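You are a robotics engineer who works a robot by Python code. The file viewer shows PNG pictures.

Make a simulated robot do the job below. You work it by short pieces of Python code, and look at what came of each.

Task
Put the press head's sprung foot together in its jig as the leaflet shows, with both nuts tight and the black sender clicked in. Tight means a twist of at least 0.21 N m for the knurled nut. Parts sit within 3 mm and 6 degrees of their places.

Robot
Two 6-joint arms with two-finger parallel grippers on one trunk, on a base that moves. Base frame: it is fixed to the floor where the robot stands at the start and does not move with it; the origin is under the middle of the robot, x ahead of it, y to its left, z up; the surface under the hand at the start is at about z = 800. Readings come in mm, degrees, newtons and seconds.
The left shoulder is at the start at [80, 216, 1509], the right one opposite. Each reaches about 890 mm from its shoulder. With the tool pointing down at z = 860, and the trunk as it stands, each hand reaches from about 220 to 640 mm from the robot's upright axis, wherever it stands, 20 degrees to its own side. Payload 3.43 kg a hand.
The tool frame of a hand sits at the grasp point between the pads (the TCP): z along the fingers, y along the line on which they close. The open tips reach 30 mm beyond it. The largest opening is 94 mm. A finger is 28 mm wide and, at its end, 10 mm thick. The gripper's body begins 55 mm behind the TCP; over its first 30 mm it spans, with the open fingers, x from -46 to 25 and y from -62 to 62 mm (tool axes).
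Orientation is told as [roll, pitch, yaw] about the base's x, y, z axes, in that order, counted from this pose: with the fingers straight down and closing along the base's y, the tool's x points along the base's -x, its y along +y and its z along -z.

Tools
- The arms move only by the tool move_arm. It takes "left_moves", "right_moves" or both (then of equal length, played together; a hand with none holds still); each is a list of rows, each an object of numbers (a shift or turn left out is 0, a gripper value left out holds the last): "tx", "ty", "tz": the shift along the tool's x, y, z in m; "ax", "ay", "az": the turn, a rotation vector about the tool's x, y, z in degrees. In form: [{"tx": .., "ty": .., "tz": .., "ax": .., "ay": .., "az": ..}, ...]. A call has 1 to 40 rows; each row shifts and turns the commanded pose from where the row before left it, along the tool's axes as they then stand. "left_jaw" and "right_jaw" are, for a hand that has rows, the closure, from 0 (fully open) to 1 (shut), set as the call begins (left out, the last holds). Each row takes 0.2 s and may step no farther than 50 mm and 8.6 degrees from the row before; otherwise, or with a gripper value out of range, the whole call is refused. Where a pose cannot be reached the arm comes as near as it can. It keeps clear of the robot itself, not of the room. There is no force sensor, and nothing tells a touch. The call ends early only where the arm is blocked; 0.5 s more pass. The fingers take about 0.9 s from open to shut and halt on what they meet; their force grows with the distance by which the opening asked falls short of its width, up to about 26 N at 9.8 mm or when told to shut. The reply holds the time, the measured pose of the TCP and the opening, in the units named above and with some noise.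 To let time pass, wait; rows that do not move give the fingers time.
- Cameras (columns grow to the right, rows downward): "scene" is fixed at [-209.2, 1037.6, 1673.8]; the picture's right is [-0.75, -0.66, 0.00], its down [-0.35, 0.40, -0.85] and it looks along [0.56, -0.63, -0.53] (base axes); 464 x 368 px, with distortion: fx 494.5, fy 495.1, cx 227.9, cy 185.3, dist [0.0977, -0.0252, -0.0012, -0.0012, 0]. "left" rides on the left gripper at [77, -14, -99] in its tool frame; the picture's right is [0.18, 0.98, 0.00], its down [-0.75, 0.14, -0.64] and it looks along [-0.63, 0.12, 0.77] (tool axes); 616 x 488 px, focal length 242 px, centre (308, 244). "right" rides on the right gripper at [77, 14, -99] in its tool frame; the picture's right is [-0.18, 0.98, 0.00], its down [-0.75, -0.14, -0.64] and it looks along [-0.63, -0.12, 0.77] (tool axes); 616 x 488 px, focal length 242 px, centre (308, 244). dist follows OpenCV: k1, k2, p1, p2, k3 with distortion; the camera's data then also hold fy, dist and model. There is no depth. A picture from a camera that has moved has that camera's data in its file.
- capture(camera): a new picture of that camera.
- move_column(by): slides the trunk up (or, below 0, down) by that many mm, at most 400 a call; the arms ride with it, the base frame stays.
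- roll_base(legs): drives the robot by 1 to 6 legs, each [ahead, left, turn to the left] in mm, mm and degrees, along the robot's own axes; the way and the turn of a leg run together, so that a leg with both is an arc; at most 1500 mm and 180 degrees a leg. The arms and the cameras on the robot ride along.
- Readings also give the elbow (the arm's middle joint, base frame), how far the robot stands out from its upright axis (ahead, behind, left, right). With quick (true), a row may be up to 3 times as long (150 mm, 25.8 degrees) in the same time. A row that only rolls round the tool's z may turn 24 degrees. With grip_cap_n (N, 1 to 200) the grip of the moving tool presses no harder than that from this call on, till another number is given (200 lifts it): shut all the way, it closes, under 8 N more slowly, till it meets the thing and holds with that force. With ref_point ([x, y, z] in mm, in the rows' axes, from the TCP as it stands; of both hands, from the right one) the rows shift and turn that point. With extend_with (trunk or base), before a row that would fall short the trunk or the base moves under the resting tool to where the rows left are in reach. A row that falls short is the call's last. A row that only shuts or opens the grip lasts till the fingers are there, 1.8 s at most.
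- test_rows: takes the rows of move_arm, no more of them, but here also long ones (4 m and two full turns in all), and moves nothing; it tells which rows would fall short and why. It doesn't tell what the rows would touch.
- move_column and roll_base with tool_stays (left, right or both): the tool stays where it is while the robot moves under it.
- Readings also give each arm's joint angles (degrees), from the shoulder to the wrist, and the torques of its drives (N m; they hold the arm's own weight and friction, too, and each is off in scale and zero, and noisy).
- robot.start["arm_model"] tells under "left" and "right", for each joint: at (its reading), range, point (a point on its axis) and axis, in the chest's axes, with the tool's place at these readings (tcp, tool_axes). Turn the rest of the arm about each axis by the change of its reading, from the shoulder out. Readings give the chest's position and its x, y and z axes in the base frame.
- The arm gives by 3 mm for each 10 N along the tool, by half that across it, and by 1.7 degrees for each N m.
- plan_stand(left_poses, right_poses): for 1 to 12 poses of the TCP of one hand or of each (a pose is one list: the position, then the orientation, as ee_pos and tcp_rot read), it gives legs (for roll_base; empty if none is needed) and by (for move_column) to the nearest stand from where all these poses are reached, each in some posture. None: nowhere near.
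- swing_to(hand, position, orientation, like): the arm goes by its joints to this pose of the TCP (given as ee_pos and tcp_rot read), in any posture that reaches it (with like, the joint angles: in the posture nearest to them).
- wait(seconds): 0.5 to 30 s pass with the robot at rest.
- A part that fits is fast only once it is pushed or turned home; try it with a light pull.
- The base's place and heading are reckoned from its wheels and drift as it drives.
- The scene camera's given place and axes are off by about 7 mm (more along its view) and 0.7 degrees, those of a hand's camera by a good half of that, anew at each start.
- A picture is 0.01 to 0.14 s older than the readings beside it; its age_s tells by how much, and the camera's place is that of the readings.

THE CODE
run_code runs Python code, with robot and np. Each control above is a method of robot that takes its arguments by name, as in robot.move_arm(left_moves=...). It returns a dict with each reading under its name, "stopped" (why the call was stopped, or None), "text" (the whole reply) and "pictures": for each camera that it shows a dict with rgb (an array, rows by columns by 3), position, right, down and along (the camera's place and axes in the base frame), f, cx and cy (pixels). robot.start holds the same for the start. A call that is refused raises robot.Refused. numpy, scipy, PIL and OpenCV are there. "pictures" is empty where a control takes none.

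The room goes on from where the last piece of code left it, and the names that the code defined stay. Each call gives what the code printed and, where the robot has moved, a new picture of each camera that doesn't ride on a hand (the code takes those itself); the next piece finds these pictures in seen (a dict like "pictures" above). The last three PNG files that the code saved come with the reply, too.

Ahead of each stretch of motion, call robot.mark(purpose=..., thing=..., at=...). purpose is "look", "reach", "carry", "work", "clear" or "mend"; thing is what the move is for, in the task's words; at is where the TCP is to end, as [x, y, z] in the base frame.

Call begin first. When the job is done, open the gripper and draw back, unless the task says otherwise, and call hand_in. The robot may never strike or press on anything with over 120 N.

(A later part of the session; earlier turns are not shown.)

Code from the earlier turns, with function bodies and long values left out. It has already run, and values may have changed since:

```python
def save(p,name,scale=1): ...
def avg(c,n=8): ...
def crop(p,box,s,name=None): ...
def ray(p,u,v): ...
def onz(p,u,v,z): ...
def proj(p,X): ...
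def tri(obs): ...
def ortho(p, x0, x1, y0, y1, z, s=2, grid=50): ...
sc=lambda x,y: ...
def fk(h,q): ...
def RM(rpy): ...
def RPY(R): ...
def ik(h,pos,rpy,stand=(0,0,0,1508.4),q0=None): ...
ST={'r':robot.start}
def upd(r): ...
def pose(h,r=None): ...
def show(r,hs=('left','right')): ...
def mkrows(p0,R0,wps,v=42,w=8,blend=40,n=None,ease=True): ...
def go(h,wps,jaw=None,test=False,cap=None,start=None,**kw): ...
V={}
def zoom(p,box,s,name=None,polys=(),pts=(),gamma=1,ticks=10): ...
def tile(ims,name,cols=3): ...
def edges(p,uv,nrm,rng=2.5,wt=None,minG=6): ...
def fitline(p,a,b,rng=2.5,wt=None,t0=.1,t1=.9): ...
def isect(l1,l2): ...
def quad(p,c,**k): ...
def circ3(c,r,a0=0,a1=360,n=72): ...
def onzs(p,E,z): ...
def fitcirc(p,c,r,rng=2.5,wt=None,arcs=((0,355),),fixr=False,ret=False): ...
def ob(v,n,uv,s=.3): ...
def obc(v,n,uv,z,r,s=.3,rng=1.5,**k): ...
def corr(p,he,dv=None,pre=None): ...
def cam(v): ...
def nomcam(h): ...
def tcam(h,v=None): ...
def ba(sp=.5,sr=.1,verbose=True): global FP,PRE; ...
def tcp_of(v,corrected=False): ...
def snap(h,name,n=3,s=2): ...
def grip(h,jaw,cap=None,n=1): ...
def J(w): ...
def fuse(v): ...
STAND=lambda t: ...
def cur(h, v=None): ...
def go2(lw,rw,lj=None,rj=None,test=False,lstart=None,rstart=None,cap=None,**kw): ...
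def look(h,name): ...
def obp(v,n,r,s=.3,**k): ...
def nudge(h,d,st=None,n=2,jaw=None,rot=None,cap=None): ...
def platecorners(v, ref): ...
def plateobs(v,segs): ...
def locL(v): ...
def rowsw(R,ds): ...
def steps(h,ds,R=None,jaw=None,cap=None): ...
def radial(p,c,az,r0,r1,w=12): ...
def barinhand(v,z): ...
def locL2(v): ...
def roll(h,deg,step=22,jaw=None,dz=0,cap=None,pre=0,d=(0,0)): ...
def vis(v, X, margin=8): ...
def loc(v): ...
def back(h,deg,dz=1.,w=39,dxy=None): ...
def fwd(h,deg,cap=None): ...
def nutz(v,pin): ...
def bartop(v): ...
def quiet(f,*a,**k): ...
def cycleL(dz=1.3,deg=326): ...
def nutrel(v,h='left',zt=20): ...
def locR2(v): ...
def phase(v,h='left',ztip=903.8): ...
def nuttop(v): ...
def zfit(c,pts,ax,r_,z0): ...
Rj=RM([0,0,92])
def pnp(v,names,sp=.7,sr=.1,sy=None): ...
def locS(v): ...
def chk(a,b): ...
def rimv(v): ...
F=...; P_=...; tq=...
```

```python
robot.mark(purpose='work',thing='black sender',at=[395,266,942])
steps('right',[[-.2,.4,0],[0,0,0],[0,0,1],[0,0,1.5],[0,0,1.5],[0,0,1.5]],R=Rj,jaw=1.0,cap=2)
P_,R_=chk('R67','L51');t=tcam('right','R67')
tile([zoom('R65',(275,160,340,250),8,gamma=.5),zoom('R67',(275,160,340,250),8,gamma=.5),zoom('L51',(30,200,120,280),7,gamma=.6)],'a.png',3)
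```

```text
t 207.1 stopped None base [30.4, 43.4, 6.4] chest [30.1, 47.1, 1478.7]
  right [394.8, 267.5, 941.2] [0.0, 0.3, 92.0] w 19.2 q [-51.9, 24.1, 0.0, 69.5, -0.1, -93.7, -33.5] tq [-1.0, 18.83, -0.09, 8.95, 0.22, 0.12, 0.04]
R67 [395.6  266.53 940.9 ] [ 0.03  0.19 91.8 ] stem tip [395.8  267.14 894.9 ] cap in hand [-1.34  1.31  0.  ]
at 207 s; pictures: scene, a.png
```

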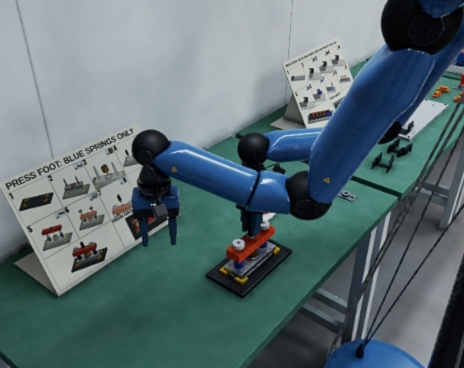

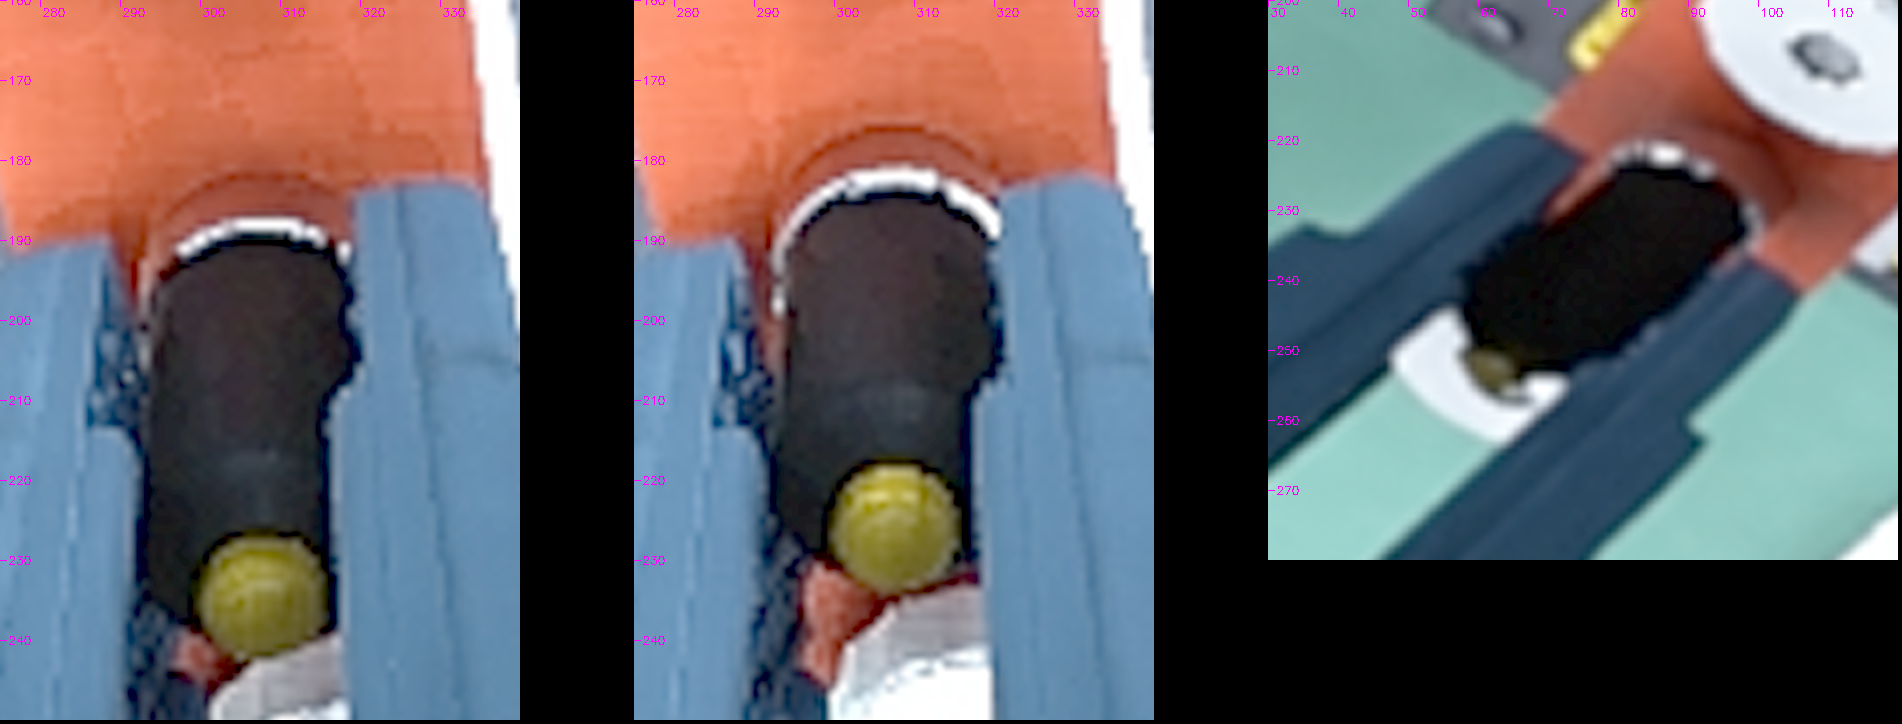

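```python
sr=cur('right')
robot.mark(purpose='clear',thing='black sender',at=[420,110,1020])
rr_=[{}]+mkrows(sr[0],Rj,[(sr[0]+[0,0,65],Rj),([420,110,1020],[0,0,92])],v=36,blend=30)
print(robot.test_rows(right_moves=rr_)['text'])
r=upd(robot.move_arm(right_moves=rr_,left_moves=[{}]*len(rr_),right_jaw=0.,left_jaw=0.,grip_cap_n=200));show(r)
quiet(look,'right','R68');quiet(look,'left','L52');save(V['R68'],'a.png',2)
zoom('L52',(35,85,235,275),5,'b.png',gamma=.8)
S1=avg('scene',8);crop(S1,(160,130,380,310),6,'c.png')
```

```text
every row is in reach
t 210.2 stopped None base [30.4, 43.4, 6.4] chest [29.6, 47.0, 1478.7]
  left [470.4, 499.6, 1009.4] [0.1, 0.0, -45.1] w 93.9 q [24.3, 16.6, 0.0, 93.2, 0.0, -109.8, -75.9] tq [-0.25, 9.1, 0.01, 5.82, -0.12, -0.01, 0.1]
  right [420.8, 108.1, 1022.2] [-0.1, 0.0, 92.0] w 94.1 q [-36.4, 8.5, 0.0, 106.6, -0.1, -115.0, -49.1] tq [-0.06, 11.48, -0.12, 7.1, -0.1, -0.03, 0.02]
at 210 s; pictures: scene, a.png, b.png, c.png
```

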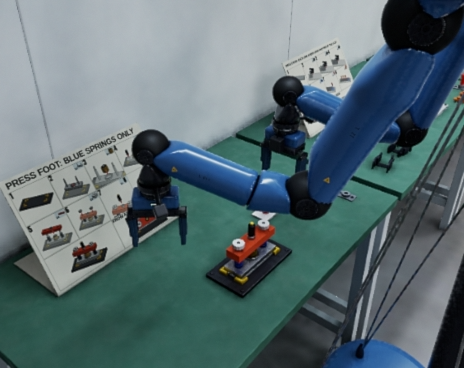

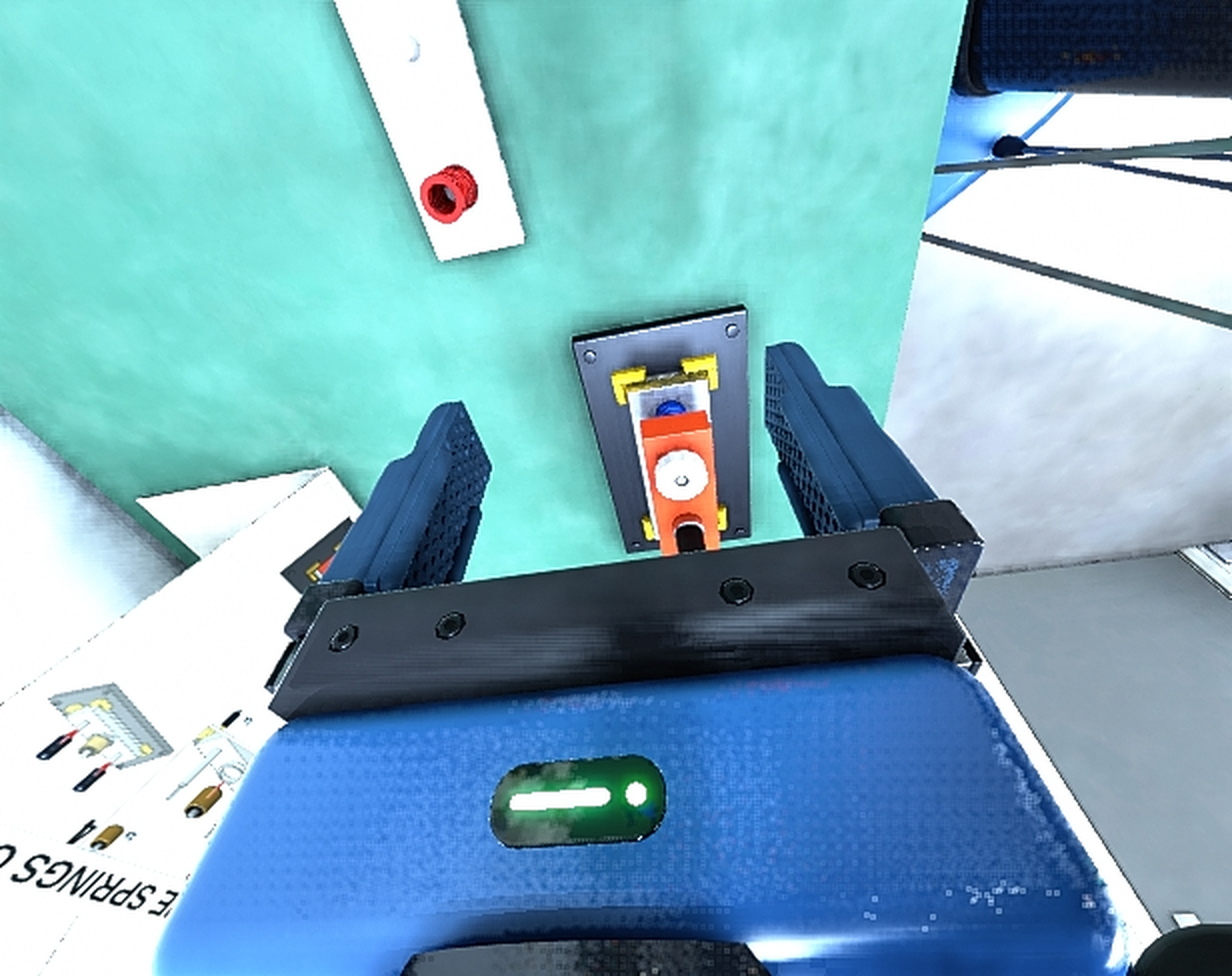

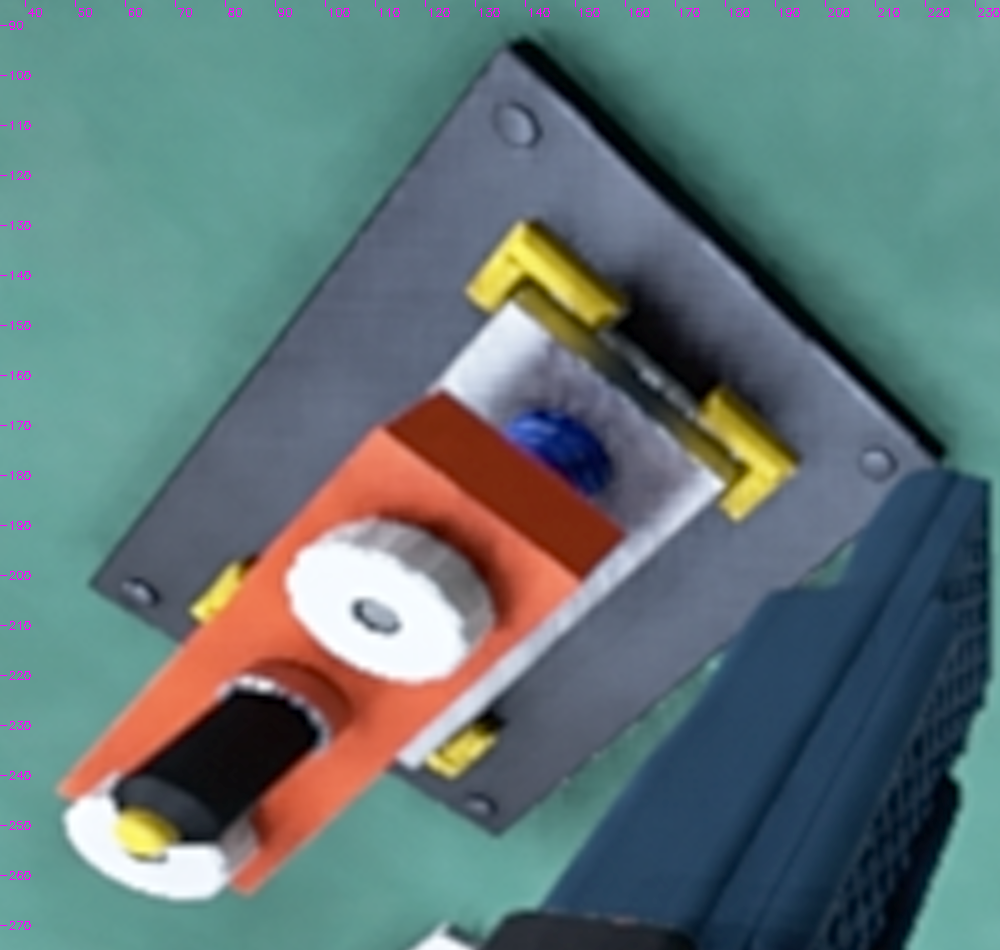

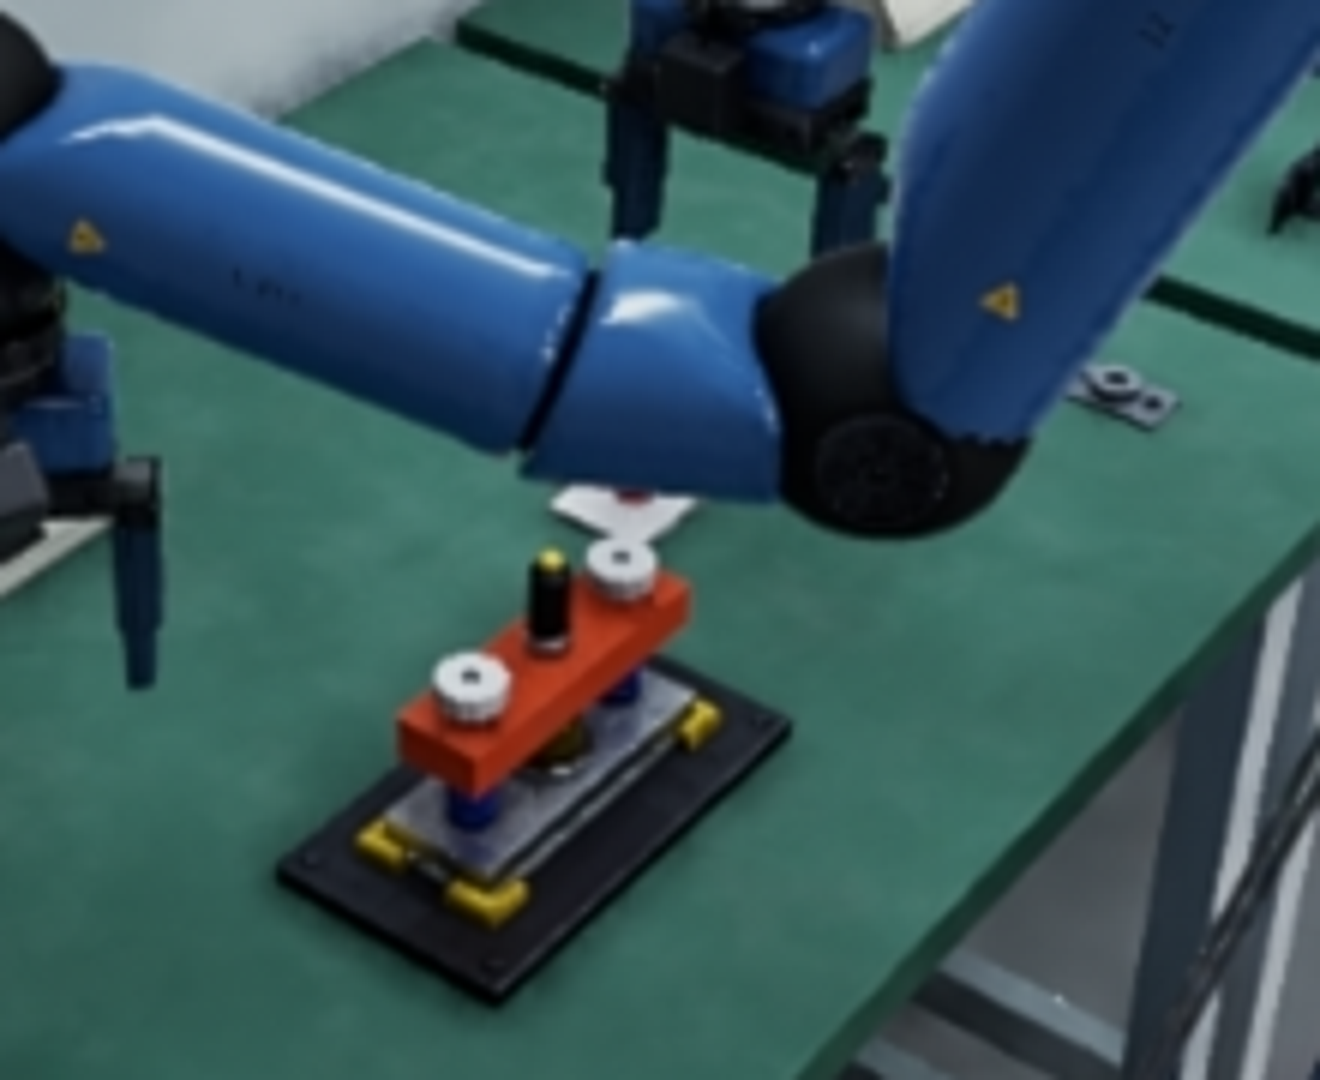

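```python
for v in ['L52']:
    for n,r_ in [('j_fl',4.2),('j_nl',4.2)]:quiet(obp,v,n,r_,rng=3.5,s=.35)
    quiet(obp,v,'tipL',4.4,rng=3,s=.35,wt=[1,1,1]);pnp(v,['j_fl','j_nl','tipL'],sp=2,sy=.3);c=cam(v)
    im=V[v]['rgb'][240:262,50:78].astype(float);m=(im[...,0]>150)&(im[...,2]<im[...,0]-60)&(im[...,1]>140);ys,xs=np.nonzero(m);u=(xs.mean()+50,ys.mean()+240)
    o,d=ray(c,*u);s=(np.array([395.7,265.9])-o[:2])@d[:2]/(d[:2]@d[:2]);print('cap',o+s*d)
zoom('L52',(20,170,180,345),6,'a.png',gamma=.8)
```

```text
pnp [-0.2  -1.45 -1.27  0.03  0.01  0.08] [[-0.5, -0.2], [-0.0, 0.4], [0.3, -0.4]]
cap [394.65 265.92 933.97]
at 210 s; pictures: a.png
```

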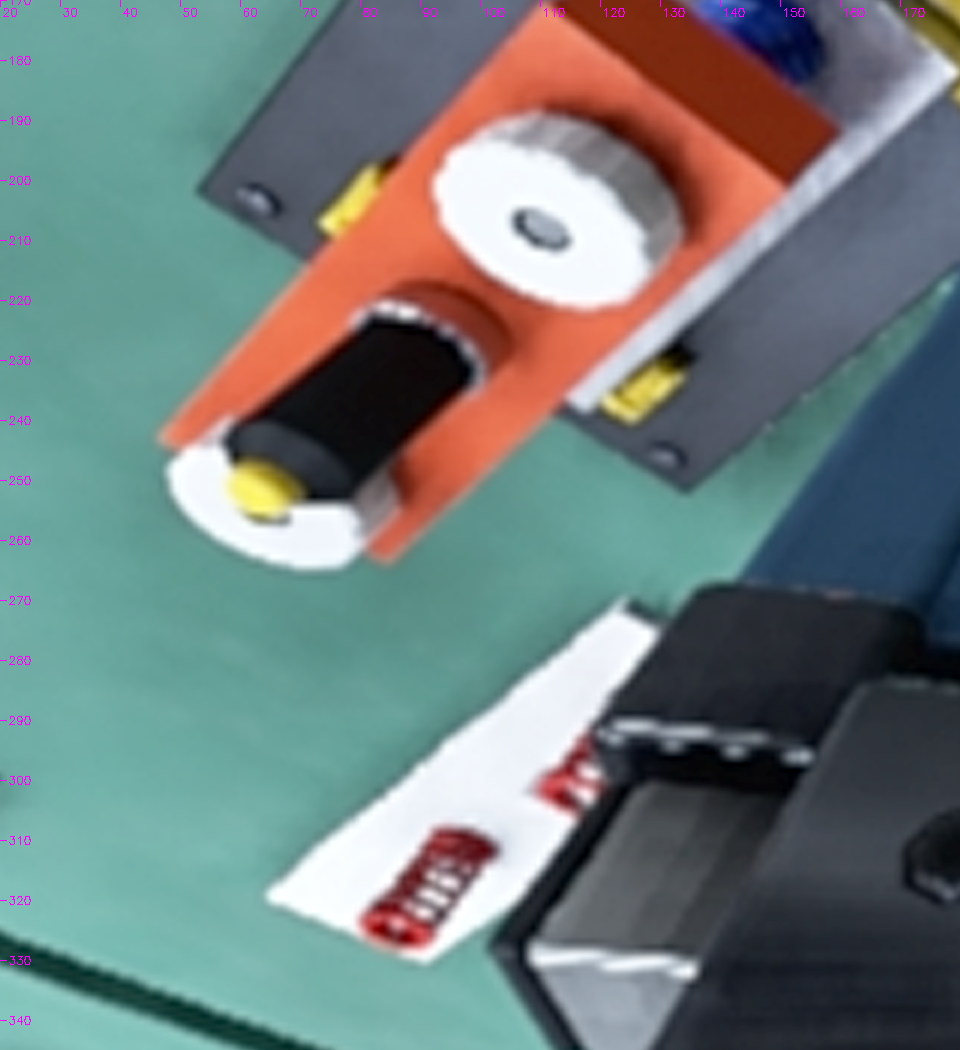

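Request:
hand_in()

```text
Handed in.
```

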